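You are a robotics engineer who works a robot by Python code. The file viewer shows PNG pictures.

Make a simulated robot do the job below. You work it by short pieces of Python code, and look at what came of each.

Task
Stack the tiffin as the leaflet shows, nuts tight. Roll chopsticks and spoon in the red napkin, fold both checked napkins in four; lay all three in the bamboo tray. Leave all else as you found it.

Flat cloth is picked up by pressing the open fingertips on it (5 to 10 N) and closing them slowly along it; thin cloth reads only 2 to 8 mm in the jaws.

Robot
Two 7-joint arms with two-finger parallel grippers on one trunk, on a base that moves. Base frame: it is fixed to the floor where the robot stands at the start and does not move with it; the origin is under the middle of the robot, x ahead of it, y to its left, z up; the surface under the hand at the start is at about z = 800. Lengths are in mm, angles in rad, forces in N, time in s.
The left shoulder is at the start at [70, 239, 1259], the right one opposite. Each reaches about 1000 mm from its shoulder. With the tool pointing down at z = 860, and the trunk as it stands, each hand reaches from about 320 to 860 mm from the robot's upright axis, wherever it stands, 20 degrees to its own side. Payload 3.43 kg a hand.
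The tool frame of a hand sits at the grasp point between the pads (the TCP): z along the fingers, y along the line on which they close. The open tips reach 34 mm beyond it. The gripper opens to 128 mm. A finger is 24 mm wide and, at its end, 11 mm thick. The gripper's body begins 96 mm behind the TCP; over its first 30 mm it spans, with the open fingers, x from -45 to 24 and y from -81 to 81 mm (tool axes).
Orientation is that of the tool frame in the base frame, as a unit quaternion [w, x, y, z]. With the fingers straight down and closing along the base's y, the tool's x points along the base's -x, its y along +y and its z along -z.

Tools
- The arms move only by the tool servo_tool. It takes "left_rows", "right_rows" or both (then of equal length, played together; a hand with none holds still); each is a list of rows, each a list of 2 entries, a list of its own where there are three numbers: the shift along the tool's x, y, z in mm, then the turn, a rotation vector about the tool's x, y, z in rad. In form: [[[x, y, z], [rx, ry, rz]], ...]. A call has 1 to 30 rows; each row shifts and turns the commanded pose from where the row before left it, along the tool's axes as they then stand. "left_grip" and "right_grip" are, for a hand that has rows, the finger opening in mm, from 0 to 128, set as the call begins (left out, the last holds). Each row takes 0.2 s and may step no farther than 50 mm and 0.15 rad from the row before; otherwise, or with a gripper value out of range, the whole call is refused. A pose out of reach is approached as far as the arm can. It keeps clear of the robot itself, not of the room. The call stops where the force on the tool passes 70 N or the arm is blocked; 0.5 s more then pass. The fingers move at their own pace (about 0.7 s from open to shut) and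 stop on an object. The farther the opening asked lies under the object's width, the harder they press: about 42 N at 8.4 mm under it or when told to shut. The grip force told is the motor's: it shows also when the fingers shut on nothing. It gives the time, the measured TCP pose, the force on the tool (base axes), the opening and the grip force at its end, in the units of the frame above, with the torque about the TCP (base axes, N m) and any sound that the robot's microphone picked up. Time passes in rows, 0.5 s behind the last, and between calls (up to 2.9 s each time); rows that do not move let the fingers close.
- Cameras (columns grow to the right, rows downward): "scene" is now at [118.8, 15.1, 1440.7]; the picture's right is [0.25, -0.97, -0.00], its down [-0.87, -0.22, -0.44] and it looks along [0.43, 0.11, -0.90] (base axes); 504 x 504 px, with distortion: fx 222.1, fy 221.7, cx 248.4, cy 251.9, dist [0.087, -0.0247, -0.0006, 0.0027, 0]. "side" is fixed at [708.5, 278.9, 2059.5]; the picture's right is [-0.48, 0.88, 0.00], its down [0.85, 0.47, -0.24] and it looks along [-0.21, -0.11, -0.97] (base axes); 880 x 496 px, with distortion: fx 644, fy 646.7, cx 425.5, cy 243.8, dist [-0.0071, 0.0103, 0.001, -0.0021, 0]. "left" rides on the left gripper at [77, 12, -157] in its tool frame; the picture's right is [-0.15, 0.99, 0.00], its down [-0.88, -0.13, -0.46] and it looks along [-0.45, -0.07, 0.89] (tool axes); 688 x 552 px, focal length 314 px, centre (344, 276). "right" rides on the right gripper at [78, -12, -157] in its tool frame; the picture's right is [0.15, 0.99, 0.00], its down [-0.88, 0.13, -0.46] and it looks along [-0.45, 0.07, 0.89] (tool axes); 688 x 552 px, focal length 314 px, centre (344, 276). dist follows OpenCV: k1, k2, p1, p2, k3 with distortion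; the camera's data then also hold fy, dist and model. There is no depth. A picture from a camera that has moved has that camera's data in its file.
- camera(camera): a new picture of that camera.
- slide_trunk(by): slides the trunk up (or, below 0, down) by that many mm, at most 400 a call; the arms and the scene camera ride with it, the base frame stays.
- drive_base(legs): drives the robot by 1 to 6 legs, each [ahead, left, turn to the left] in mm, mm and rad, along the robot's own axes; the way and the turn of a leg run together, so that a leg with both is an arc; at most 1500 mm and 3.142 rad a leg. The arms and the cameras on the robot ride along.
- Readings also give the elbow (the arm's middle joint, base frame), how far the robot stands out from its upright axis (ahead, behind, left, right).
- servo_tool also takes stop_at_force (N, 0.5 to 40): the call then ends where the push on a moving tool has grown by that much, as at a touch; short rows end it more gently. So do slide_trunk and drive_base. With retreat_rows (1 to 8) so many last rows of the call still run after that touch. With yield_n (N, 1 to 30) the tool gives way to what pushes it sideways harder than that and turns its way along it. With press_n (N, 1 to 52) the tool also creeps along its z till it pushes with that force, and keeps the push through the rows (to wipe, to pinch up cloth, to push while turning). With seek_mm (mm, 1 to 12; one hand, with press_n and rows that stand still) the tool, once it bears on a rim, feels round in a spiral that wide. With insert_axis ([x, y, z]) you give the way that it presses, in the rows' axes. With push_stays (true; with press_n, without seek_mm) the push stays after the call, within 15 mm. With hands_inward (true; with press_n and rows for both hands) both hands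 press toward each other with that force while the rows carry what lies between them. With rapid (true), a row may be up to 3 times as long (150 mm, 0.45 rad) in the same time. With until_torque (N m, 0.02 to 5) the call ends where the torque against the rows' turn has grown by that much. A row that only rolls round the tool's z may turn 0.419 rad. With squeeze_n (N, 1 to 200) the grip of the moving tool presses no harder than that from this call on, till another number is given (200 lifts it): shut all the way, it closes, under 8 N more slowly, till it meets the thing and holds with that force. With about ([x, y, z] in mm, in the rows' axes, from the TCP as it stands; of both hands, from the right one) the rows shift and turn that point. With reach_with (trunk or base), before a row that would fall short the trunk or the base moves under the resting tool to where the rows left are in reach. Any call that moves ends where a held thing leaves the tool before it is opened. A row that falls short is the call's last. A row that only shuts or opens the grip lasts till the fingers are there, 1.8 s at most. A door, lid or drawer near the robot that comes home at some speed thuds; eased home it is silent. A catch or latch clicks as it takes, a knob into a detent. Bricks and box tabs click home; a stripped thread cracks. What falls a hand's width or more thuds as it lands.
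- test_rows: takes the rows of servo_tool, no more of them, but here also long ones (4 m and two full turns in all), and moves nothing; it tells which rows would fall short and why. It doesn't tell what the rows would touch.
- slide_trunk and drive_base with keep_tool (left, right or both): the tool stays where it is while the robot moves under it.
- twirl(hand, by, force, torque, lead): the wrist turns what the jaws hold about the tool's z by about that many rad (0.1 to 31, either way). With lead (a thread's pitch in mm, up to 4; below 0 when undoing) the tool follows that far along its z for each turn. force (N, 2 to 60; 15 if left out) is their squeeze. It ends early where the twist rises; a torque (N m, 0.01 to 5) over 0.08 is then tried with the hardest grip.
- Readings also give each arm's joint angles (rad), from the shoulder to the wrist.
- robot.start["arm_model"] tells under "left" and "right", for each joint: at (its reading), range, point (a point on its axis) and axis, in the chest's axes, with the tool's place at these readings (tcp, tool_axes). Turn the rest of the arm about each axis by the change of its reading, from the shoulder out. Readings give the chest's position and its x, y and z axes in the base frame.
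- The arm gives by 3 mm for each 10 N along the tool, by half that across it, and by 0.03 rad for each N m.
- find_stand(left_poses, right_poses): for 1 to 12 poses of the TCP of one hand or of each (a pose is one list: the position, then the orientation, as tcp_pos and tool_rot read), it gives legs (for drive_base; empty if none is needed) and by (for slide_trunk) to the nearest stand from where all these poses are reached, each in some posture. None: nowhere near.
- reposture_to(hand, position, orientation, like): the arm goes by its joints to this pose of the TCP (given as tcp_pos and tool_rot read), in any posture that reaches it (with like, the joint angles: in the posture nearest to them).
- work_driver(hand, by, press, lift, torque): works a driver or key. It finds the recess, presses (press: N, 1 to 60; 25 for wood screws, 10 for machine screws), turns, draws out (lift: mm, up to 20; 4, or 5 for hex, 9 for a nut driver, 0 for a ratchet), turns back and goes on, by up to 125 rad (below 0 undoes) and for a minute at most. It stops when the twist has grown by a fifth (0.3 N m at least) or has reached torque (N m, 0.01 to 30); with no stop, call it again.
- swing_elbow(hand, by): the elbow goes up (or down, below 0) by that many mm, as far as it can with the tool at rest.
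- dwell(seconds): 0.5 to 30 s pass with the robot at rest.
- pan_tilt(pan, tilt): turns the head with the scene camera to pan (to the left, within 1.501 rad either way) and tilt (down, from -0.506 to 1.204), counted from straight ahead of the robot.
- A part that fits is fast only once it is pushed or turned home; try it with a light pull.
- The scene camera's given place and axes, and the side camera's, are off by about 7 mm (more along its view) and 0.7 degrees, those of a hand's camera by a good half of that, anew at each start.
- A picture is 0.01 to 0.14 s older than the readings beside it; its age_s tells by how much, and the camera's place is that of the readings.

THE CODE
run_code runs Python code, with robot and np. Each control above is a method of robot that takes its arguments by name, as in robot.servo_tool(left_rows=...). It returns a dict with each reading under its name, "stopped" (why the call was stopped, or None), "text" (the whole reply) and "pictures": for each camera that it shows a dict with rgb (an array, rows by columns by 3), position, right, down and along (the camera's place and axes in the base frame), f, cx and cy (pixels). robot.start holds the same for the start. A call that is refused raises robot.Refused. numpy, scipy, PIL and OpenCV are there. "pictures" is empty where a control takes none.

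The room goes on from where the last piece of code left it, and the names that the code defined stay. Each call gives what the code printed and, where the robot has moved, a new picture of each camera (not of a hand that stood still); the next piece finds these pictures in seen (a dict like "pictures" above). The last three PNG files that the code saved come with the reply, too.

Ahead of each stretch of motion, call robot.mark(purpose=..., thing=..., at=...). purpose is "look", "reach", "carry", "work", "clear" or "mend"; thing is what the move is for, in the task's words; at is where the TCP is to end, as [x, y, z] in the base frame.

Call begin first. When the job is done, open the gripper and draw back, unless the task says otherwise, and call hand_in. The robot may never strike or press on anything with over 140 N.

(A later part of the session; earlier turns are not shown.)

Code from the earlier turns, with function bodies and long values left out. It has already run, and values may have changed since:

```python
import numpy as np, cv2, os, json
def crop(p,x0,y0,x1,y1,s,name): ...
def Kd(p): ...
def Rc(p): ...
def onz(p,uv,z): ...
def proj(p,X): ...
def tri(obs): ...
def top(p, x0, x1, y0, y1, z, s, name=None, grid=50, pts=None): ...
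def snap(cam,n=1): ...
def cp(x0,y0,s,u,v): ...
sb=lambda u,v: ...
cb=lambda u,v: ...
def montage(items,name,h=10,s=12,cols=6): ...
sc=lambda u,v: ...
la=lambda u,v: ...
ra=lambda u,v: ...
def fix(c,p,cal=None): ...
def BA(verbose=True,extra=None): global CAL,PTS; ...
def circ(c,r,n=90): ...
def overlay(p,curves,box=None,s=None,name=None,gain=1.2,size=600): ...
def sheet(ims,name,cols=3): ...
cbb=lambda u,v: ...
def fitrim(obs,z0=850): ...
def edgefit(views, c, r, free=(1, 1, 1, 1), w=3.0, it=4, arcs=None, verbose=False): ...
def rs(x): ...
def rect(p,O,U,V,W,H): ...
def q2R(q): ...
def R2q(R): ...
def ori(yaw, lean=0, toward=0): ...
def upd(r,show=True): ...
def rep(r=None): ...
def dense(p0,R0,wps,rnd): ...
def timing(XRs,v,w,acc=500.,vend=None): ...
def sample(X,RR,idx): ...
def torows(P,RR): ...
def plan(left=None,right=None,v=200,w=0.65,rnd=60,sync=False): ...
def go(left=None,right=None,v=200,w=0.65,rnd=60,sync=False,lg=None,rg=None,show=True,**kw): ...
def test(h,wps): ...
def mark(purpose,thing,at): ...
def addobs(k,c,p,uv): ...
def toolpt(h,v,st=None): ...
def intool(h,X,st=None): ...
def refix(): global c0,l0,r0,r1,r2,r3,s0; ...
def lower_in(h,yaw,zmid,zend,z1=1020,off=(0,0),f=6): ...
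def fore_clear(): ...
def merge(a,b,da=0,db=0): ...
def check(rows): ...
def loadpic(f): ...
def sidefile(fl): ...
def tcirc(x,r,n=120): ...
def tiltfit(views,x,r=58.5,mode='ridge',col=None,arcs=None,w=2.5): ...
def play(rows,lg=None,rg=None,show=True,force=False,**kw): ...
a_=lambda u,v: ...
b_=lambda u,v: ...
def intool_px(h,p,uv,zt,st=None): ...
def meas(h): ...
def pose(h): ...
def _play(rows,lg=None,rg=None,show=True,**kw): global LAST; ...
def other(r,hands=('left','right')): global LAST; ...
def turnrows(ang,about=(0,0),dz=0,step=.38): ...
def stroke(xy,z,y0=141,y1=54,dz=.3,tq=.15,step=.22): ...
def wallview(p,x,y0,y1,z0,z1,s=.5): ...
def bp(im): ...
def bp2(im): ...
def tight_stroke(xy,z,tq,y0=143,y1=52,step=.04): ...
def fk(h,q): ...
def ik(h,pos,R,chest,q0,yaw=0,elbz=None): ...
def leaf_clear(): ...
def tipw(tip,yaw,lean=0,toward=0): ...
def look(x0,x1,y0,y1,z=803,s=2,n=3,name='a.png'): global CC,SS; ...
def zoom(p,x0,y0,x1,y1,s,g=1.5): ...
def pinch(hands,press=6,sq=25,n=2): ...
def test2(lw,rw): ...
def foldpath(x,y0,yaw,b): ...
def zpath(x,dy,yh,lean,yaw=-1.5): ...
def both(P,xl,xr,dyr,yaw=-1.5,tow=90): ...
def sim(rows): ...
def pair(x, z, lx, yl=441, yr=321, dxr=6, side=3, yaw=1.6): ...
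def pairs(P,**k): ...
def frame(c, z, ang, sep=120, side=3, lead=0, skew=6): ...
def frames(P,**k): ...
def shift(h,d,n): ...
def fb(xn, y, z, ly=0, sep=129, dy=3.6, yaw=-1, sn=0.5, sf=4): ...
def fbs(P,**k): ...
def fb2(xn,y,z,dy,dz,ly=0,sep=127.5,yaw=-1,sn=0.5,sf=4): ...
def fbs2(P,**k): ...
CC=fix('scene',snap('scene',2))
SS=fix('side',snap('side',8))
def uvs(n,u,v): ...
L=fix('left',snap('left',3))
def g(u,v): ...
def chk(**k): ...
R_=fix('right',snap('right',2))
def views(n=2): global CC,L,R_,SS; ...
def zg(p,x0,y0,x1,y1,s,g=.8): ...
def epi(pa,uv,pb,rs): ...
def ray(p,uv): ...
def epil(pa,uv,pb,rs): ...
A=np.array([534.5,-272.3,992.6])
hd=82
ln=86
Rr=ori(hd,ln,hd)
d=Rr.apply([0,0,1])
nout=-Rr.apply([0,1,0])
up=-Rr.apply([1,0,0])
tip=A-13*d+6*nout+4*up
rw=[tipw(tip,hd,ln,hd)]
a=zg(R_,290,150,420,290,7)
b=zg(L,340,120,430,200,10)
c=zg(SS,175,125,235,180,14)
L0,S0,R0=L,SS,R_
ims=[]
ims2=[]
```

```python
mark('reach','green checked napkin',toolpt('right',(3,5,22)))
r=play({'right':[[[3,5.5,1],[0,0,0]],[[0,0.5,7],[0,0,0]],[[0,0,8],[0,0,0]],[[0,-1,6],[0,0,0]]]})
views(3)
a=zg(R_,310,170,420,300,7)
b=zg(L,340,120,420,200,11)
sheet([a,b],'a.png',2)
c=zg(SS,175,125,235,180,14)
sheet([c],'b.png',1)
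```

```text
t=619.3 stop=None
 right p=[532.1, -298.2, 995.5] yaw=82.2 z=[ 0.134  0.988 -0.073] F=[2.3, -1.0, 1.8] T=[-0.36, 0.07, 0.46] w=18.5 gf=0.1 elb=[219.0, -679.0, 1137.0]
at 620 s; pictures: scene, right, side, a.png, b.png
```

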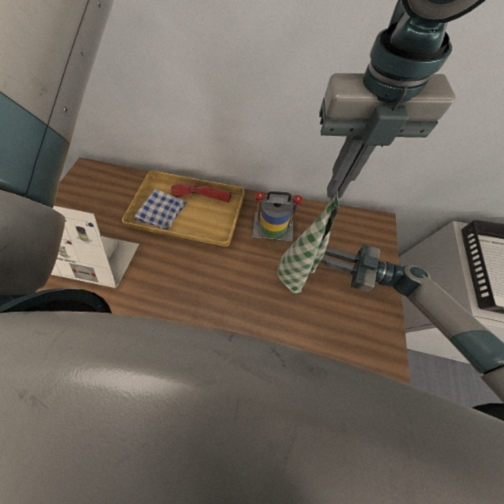

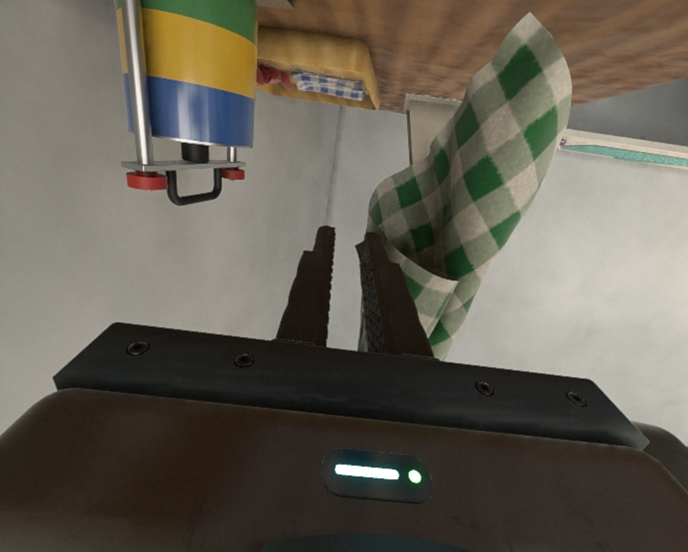

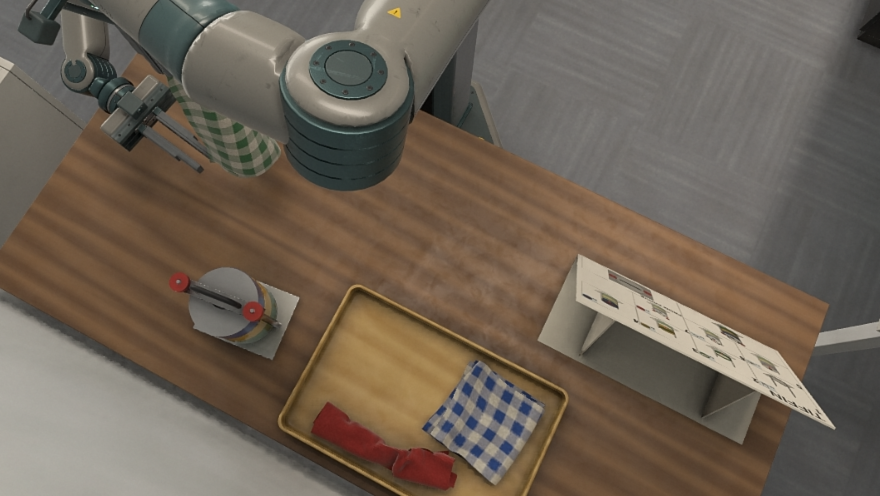

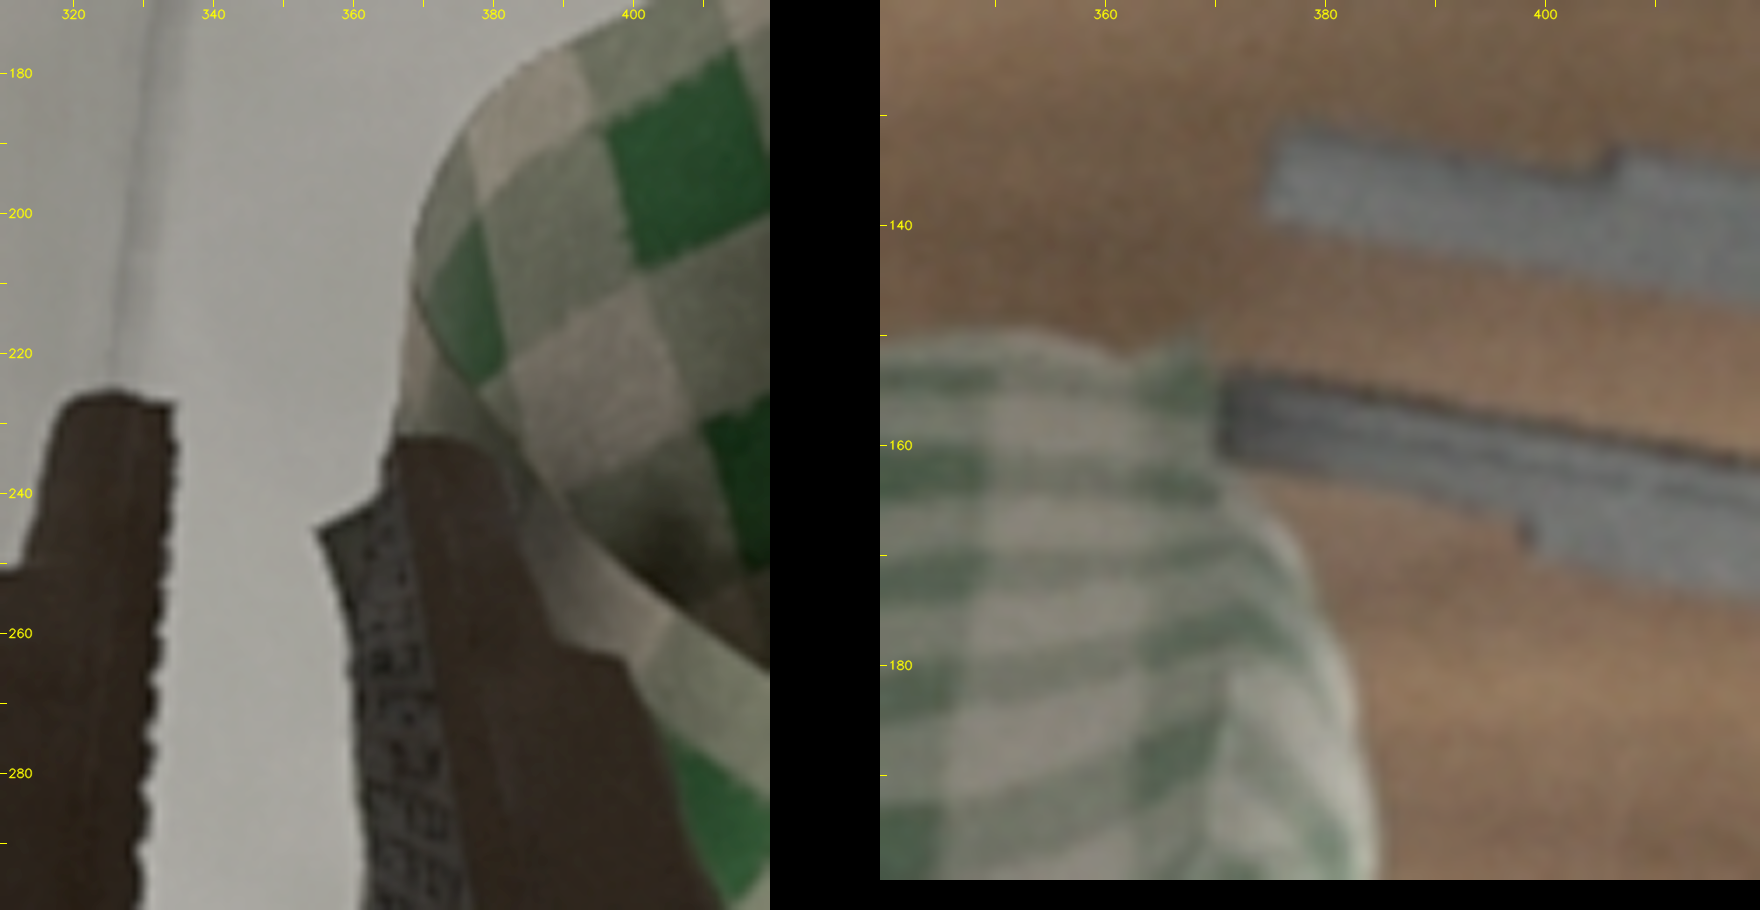

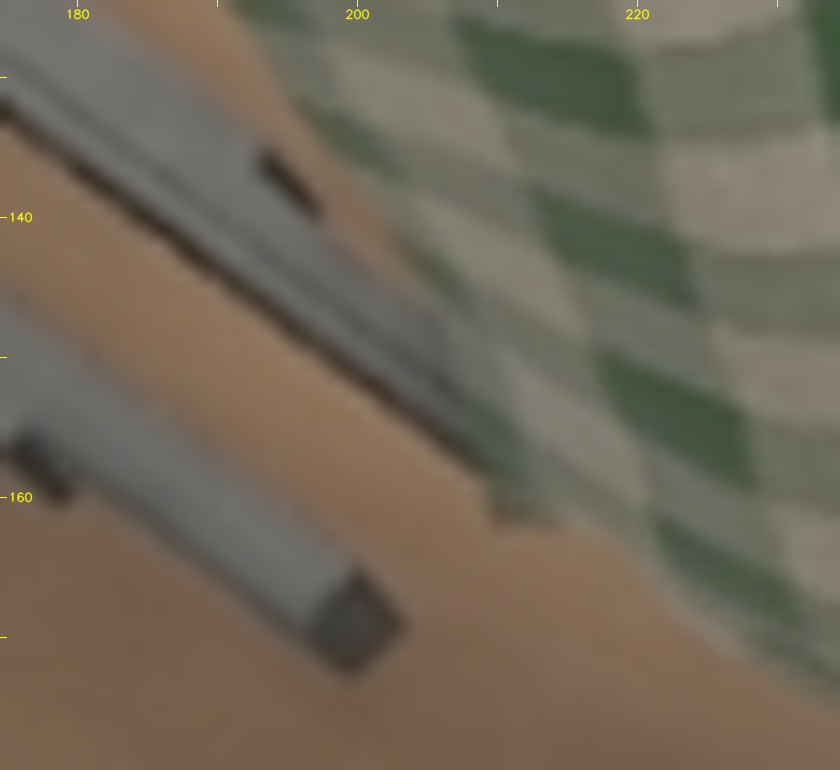

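```python
dv=np.array([np.cos(np.radians(115)),np.sin(np.radians(115)),0])*44+[0,0,-2]
mark('reach','green checked napkin',pose('right')[0]+dv)
r=play({'right':shift('right',dv,6)})
views(3)
a=zg(R_,310,170,420,300,7)
b=zg(L,310,120,400,210,10)
sheet([a,b],'a.png',2)
for nm,v in(('in top',(-12,9.2,34)),('in bot',(12,9.2,34)),('back top',(-12,20,34)),('out top',(-12,-9.2,34))):
    X=toolpt('right',v);print(nm,X.round(1),proj(L,X).round(1),proj(SS,X).round(1),proj(R_,X).round(1))
c=zg(SS,195,120,265,180,14)
sheet([c],'b.png',1)
```

```text
t=621.2 stop=None
 right p=[513.9, -258.2, 993.0] yaw=82.2 z=[ 0.135  0.988 -0.072] F=[2.1, -1.3, 1.7] T=[-0.33, 0.06, 0.43] w=18.5 gf=0.1 elb=[215.0, -669.0, 1127.0]
in top [ 509.6 -222.5 1002.6] [342.1 167.4] [232.6 158.3] [359.4 264.5]
in bot [ 509.2 -224.2  978.6] [343.3 165.3] [235.9 162.7] [365.9 231.2]
back top [ 498.9 -221.  1002.6] [340.9 174.8] [236.7 153.6] [375.  266.7]
out top [ 527.8 -225.  1002.5] [344.1 154.3] [225.7 166.3] [332.5 260.8]
at 622 s; pictures: scene, right, side, a.png, b.png
```

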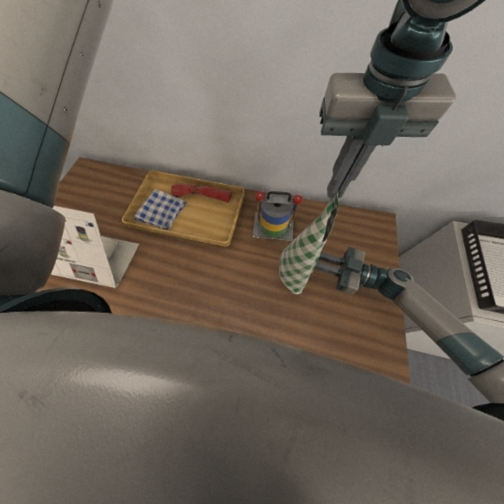

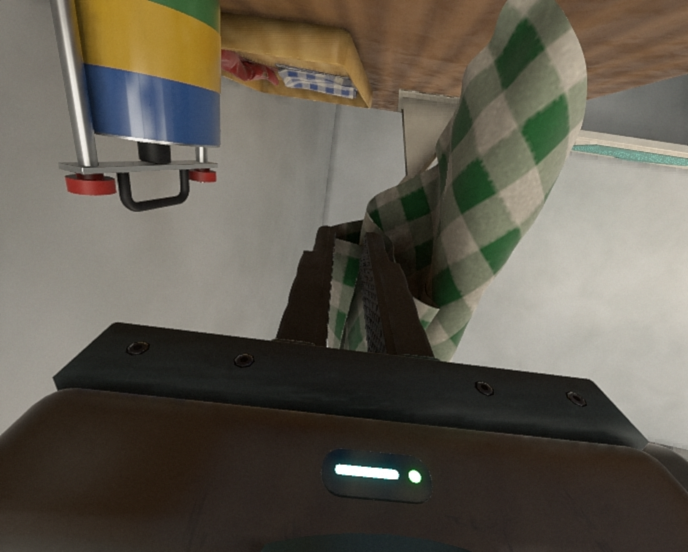

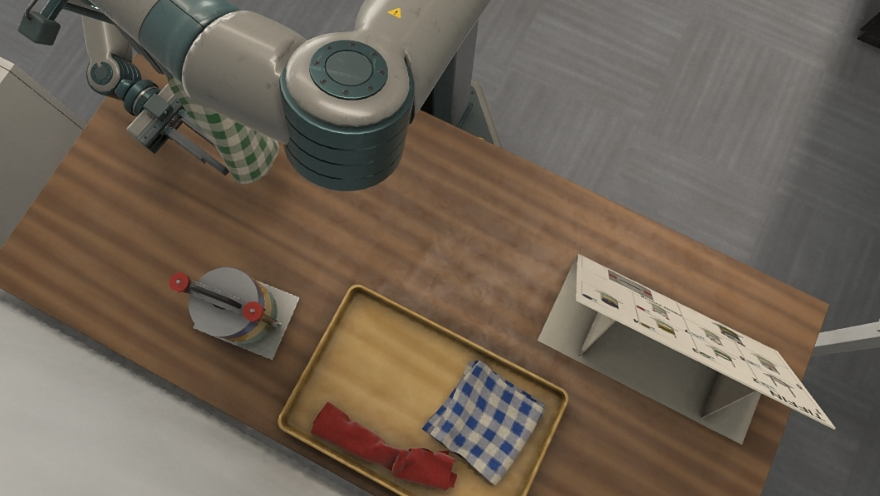

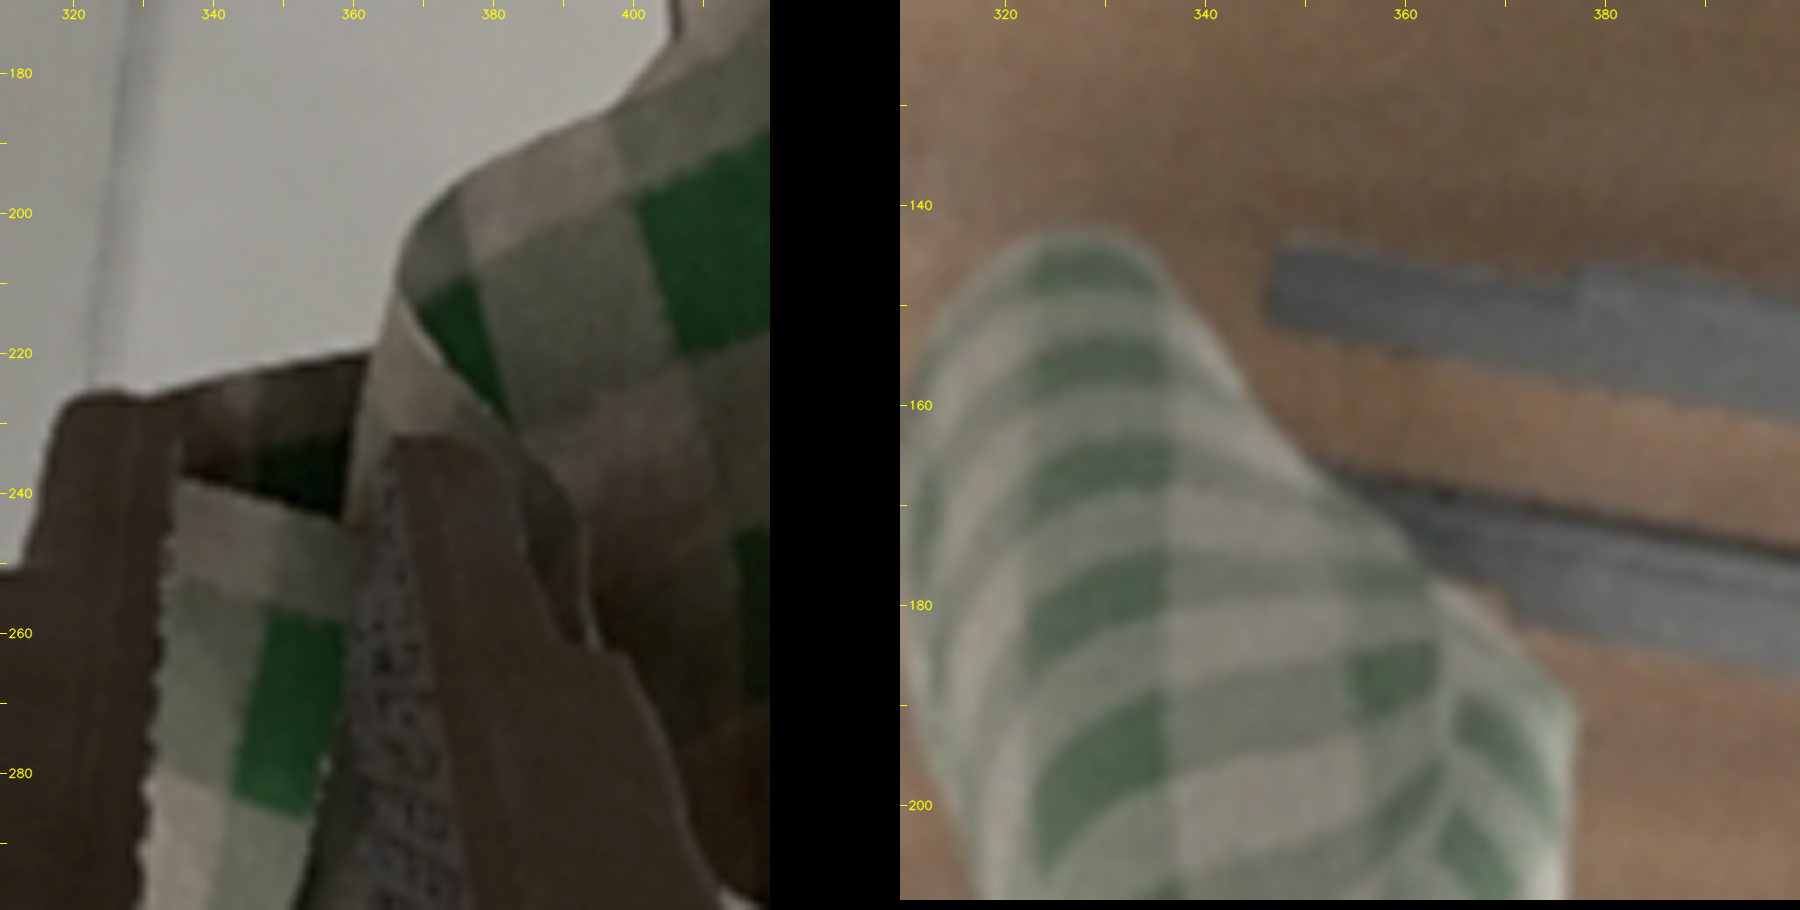

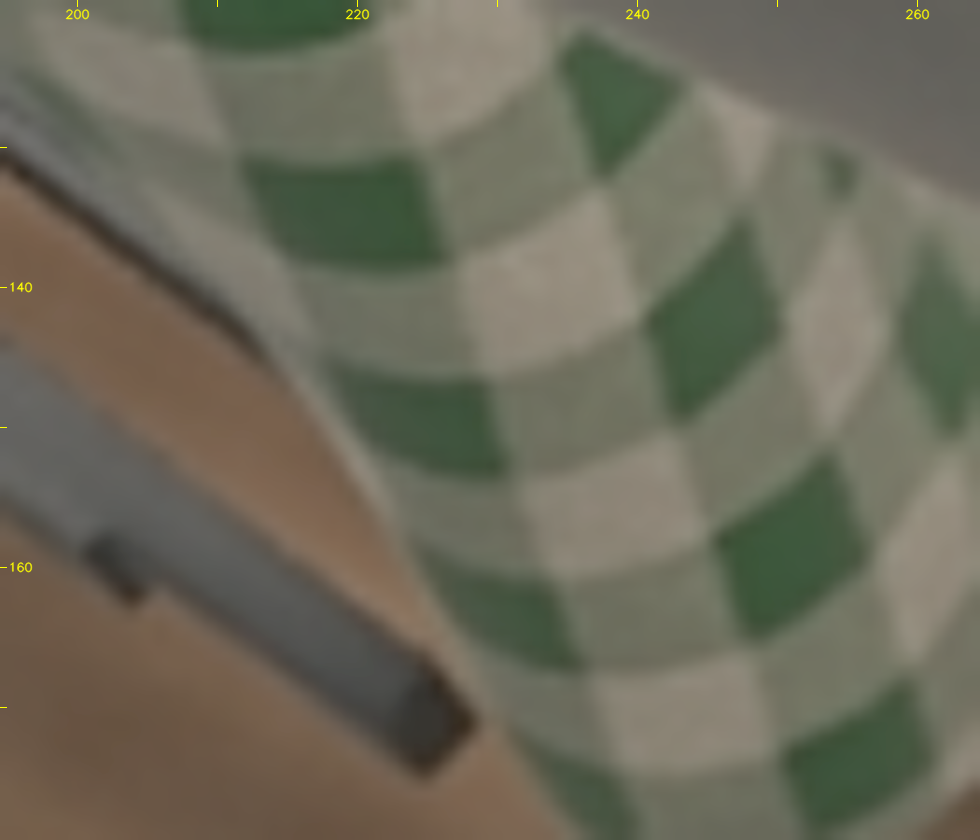

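```python
views(8)
a=zg(R_,318,200,400,352,9,0.55)
b=zg(L,300,130,400,260,10,0.8)
sheet([a,b],'a.png',2)
c=zg(CC,270,185,350,300,10)
d=zg(SS,160,70,290,190,8)
sheet([c,d],'b.png',2)
```

```text
at 622 s; pictures: a.png
```

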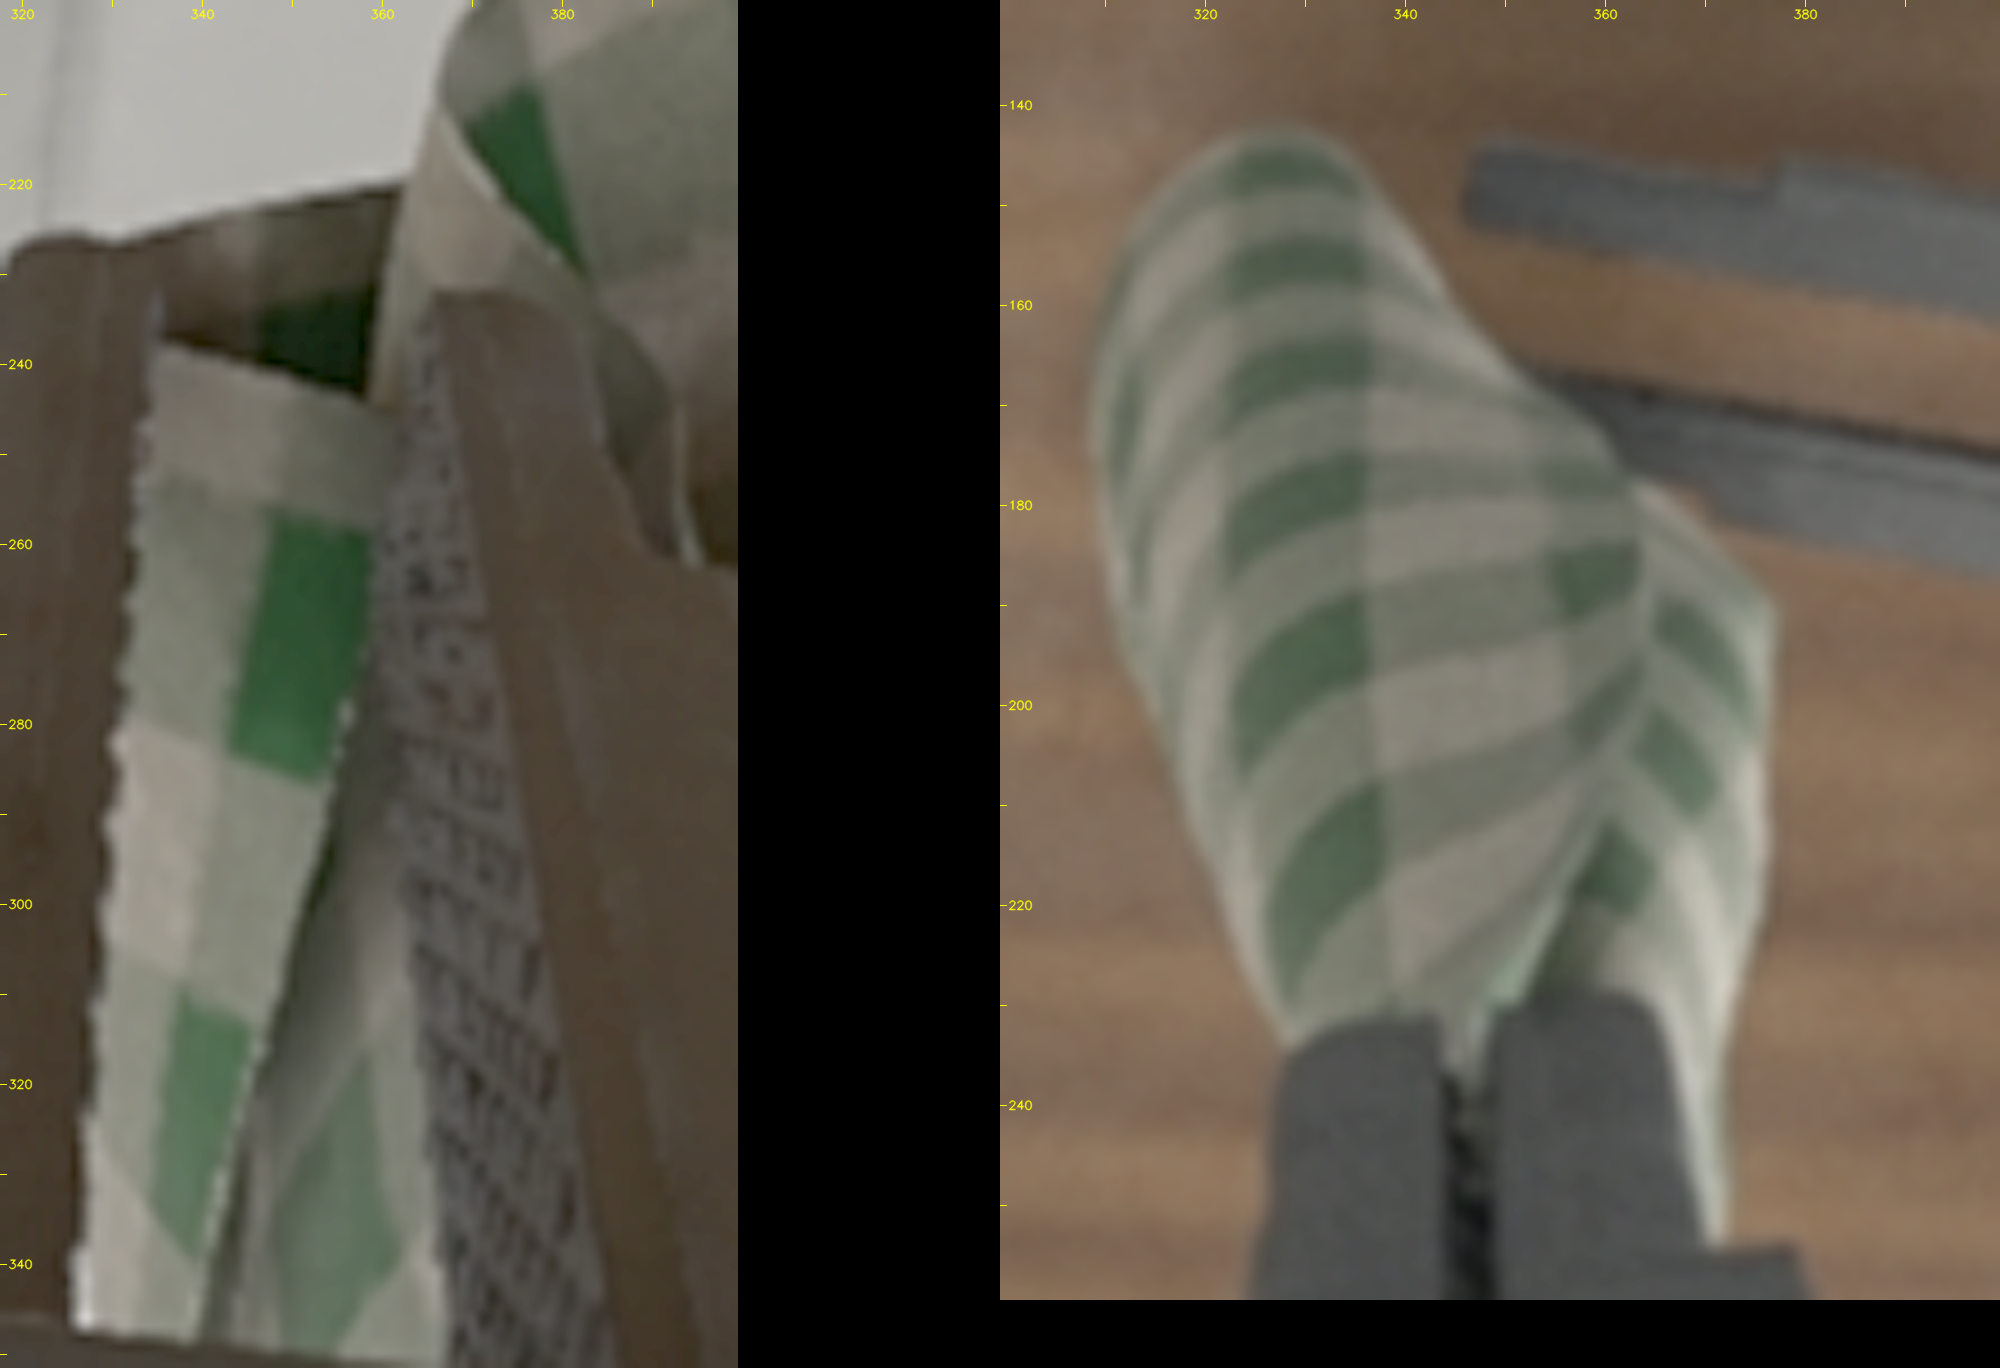

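```python
pin=toolpt('right',(0,9.2,34))
wps=[]
for hd2,dz in((70,-2),(56,-4)):
    R2=ori(hd2,86,hd2)
    tipc=pin-R2.apply([0,9.2,0])+[0,0,dz]
    wps.append(tipw(tipc,hd2,86,hd2))
mark('reach','green checked napkin',wps[-1][0])
r=go(right=wps,v=60,w=0.5,rg=32,rnd=5)
views(4)
a=zg(R_,290,180,420,352,7,0.6)
b=zg(L,300,130,400,260,9,0.8)
sheet([a,b],'a.png',2)
for nm,v in(('in top',(-12,16,34)),('in bot',(12,16,34)),('out top',(-12,-16,34))):
    X=toolpt('right',v);print(nm,X.round(1),proj(L,X).round(1),proj(SS,X).round(1),proj(R_,X).round(1))
c=zg(SS,195,120,275,190,12)
sheet([c],'b.png',1)
```

```text
t=623.6 stop=None
 right p=[497.7, -256.7, 989.0] yaw=55.9 z=[ 0.56   0.826 -0.068] F=[3.0, -1.0, 1.0] T=[-0.19, 0.13, 0.6] w=32.5 gf=0.0 elb=[103.0, -645.0, 1100.0]
in top [ 503.9 -219.   998.6] [339.6 170.8] [236.7 157.4] [369.2 266.3]
in bot [ 503.  -220.3  974.7] [340.6 169. ] [240.2 161.6] [376.1 233.2]
out top [ 530.4 -236.9  998.7] [352.3 152.3] [219.8 165.2] [322.5 259.9]
at 624 s; pictures: scene, right, side, a.png, b.png
```

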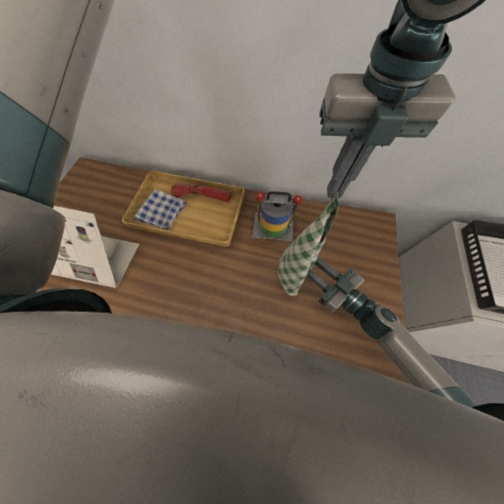

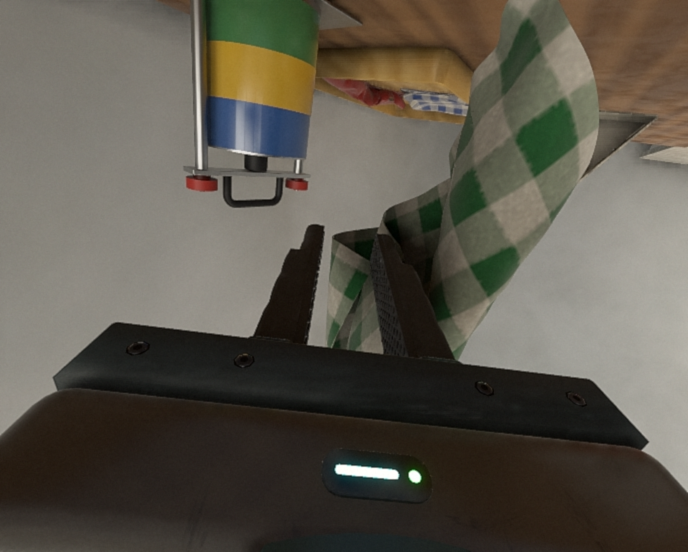

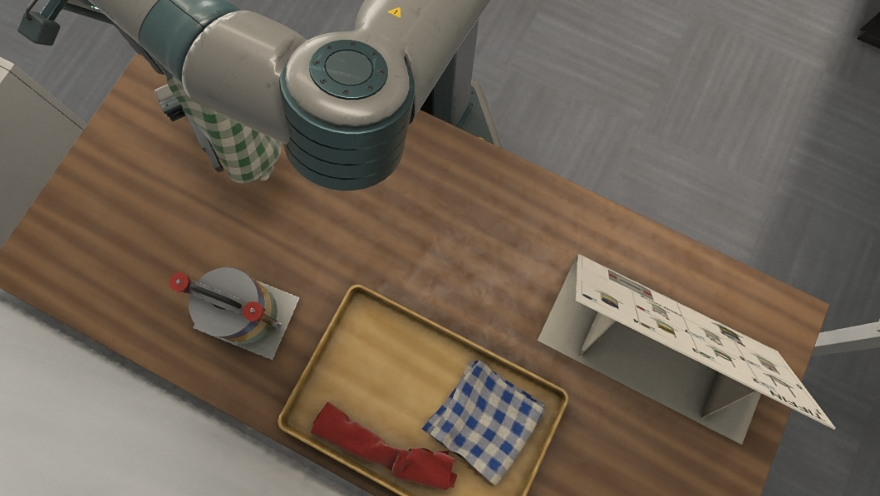

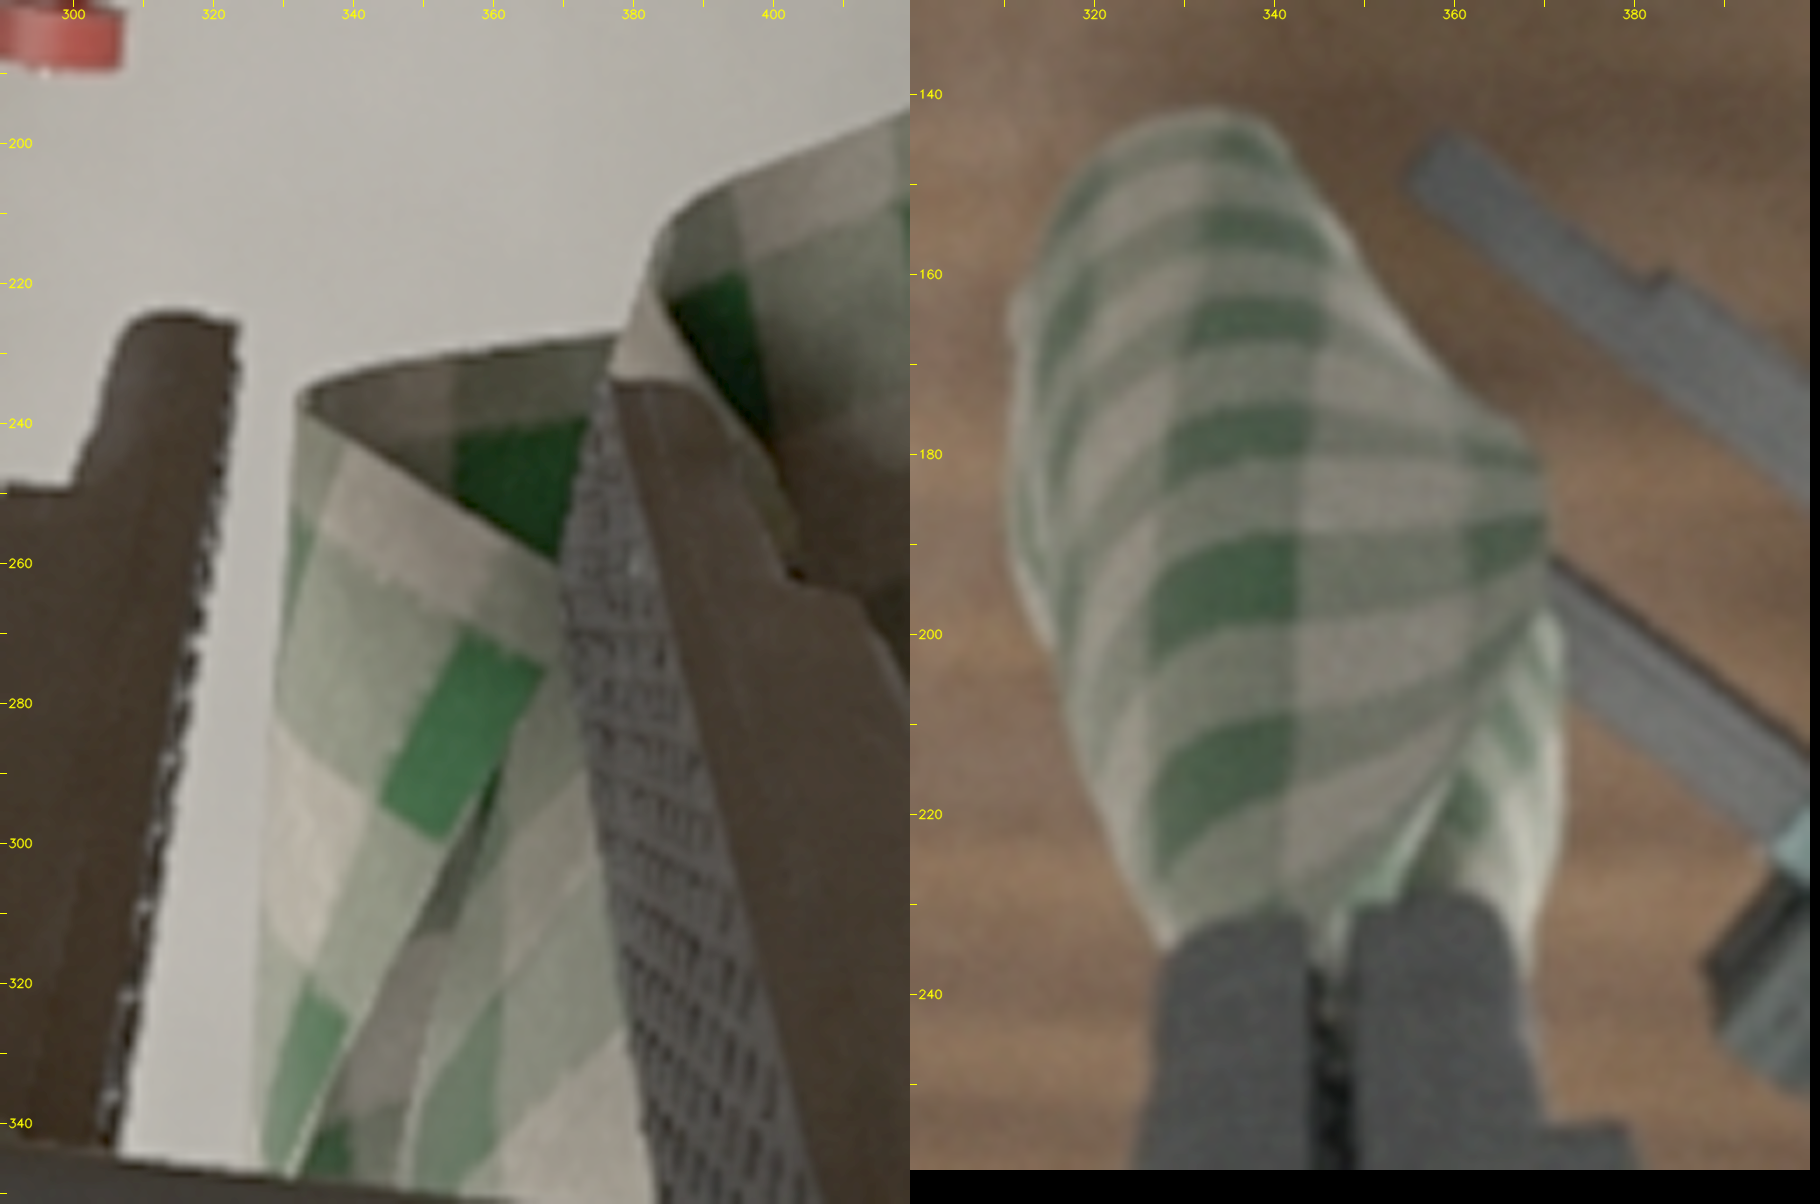

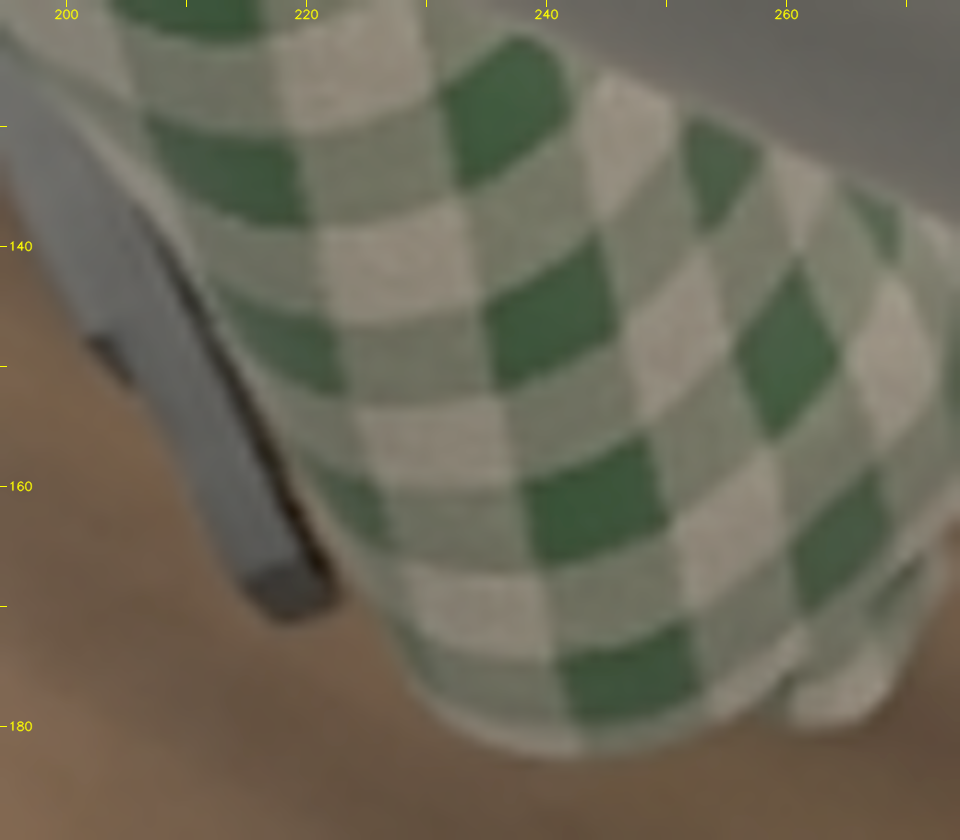

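```python
mark('reach','green checked napkin',pose('right')[0]+[0,0,-8])
r=play({'right':shift('right',[0,0,-8],2)})
views(4)
a=zg(R_,290,180,420,352,7,0.6)
b=zg(L,300,130,400,260,9,0.8)
sheet([a,b],'a.png',2)
for nm,v in(('in top',(-12,16,34)),('in bot',(12,16,34)),('out top',(-12,-16,34))):
    X=toolpt('right',v);print(nm,X.round(1),proj(L,X).round(1),proj(SS,X).round(1),proj(R_,X).round(1))
c=zg(SS,185,110,275,190,12)
sheet([c],'b.png',1)
```

```text
t=624.8 stop=None
 right p=[497.9, -256.1, 980.7] yaw=55.9 z=[ 0.56   0.826 -0.068] F=[2.5, -0.9, 1.1] T=[-0.22, 0.14, 0.51] w=32.5 gf=0.0 elb=[102.0, -642.0, 1097.0]
in top [ 504.1 -218.4  990.3] [339.3 169.8] [238.3 159.4] [369.2 266.1]
in bot [ 503.2 -219.7  966.4] [340.3 168.1] [241.8 163.6] [376.1 233. ]
out top [ 530.6 -236.3  990.4] [351.8 151.6] [221.5 167.2] [322.5 259.7]
at 626 s; pictures: scene, right, side, a.png, b.png
```

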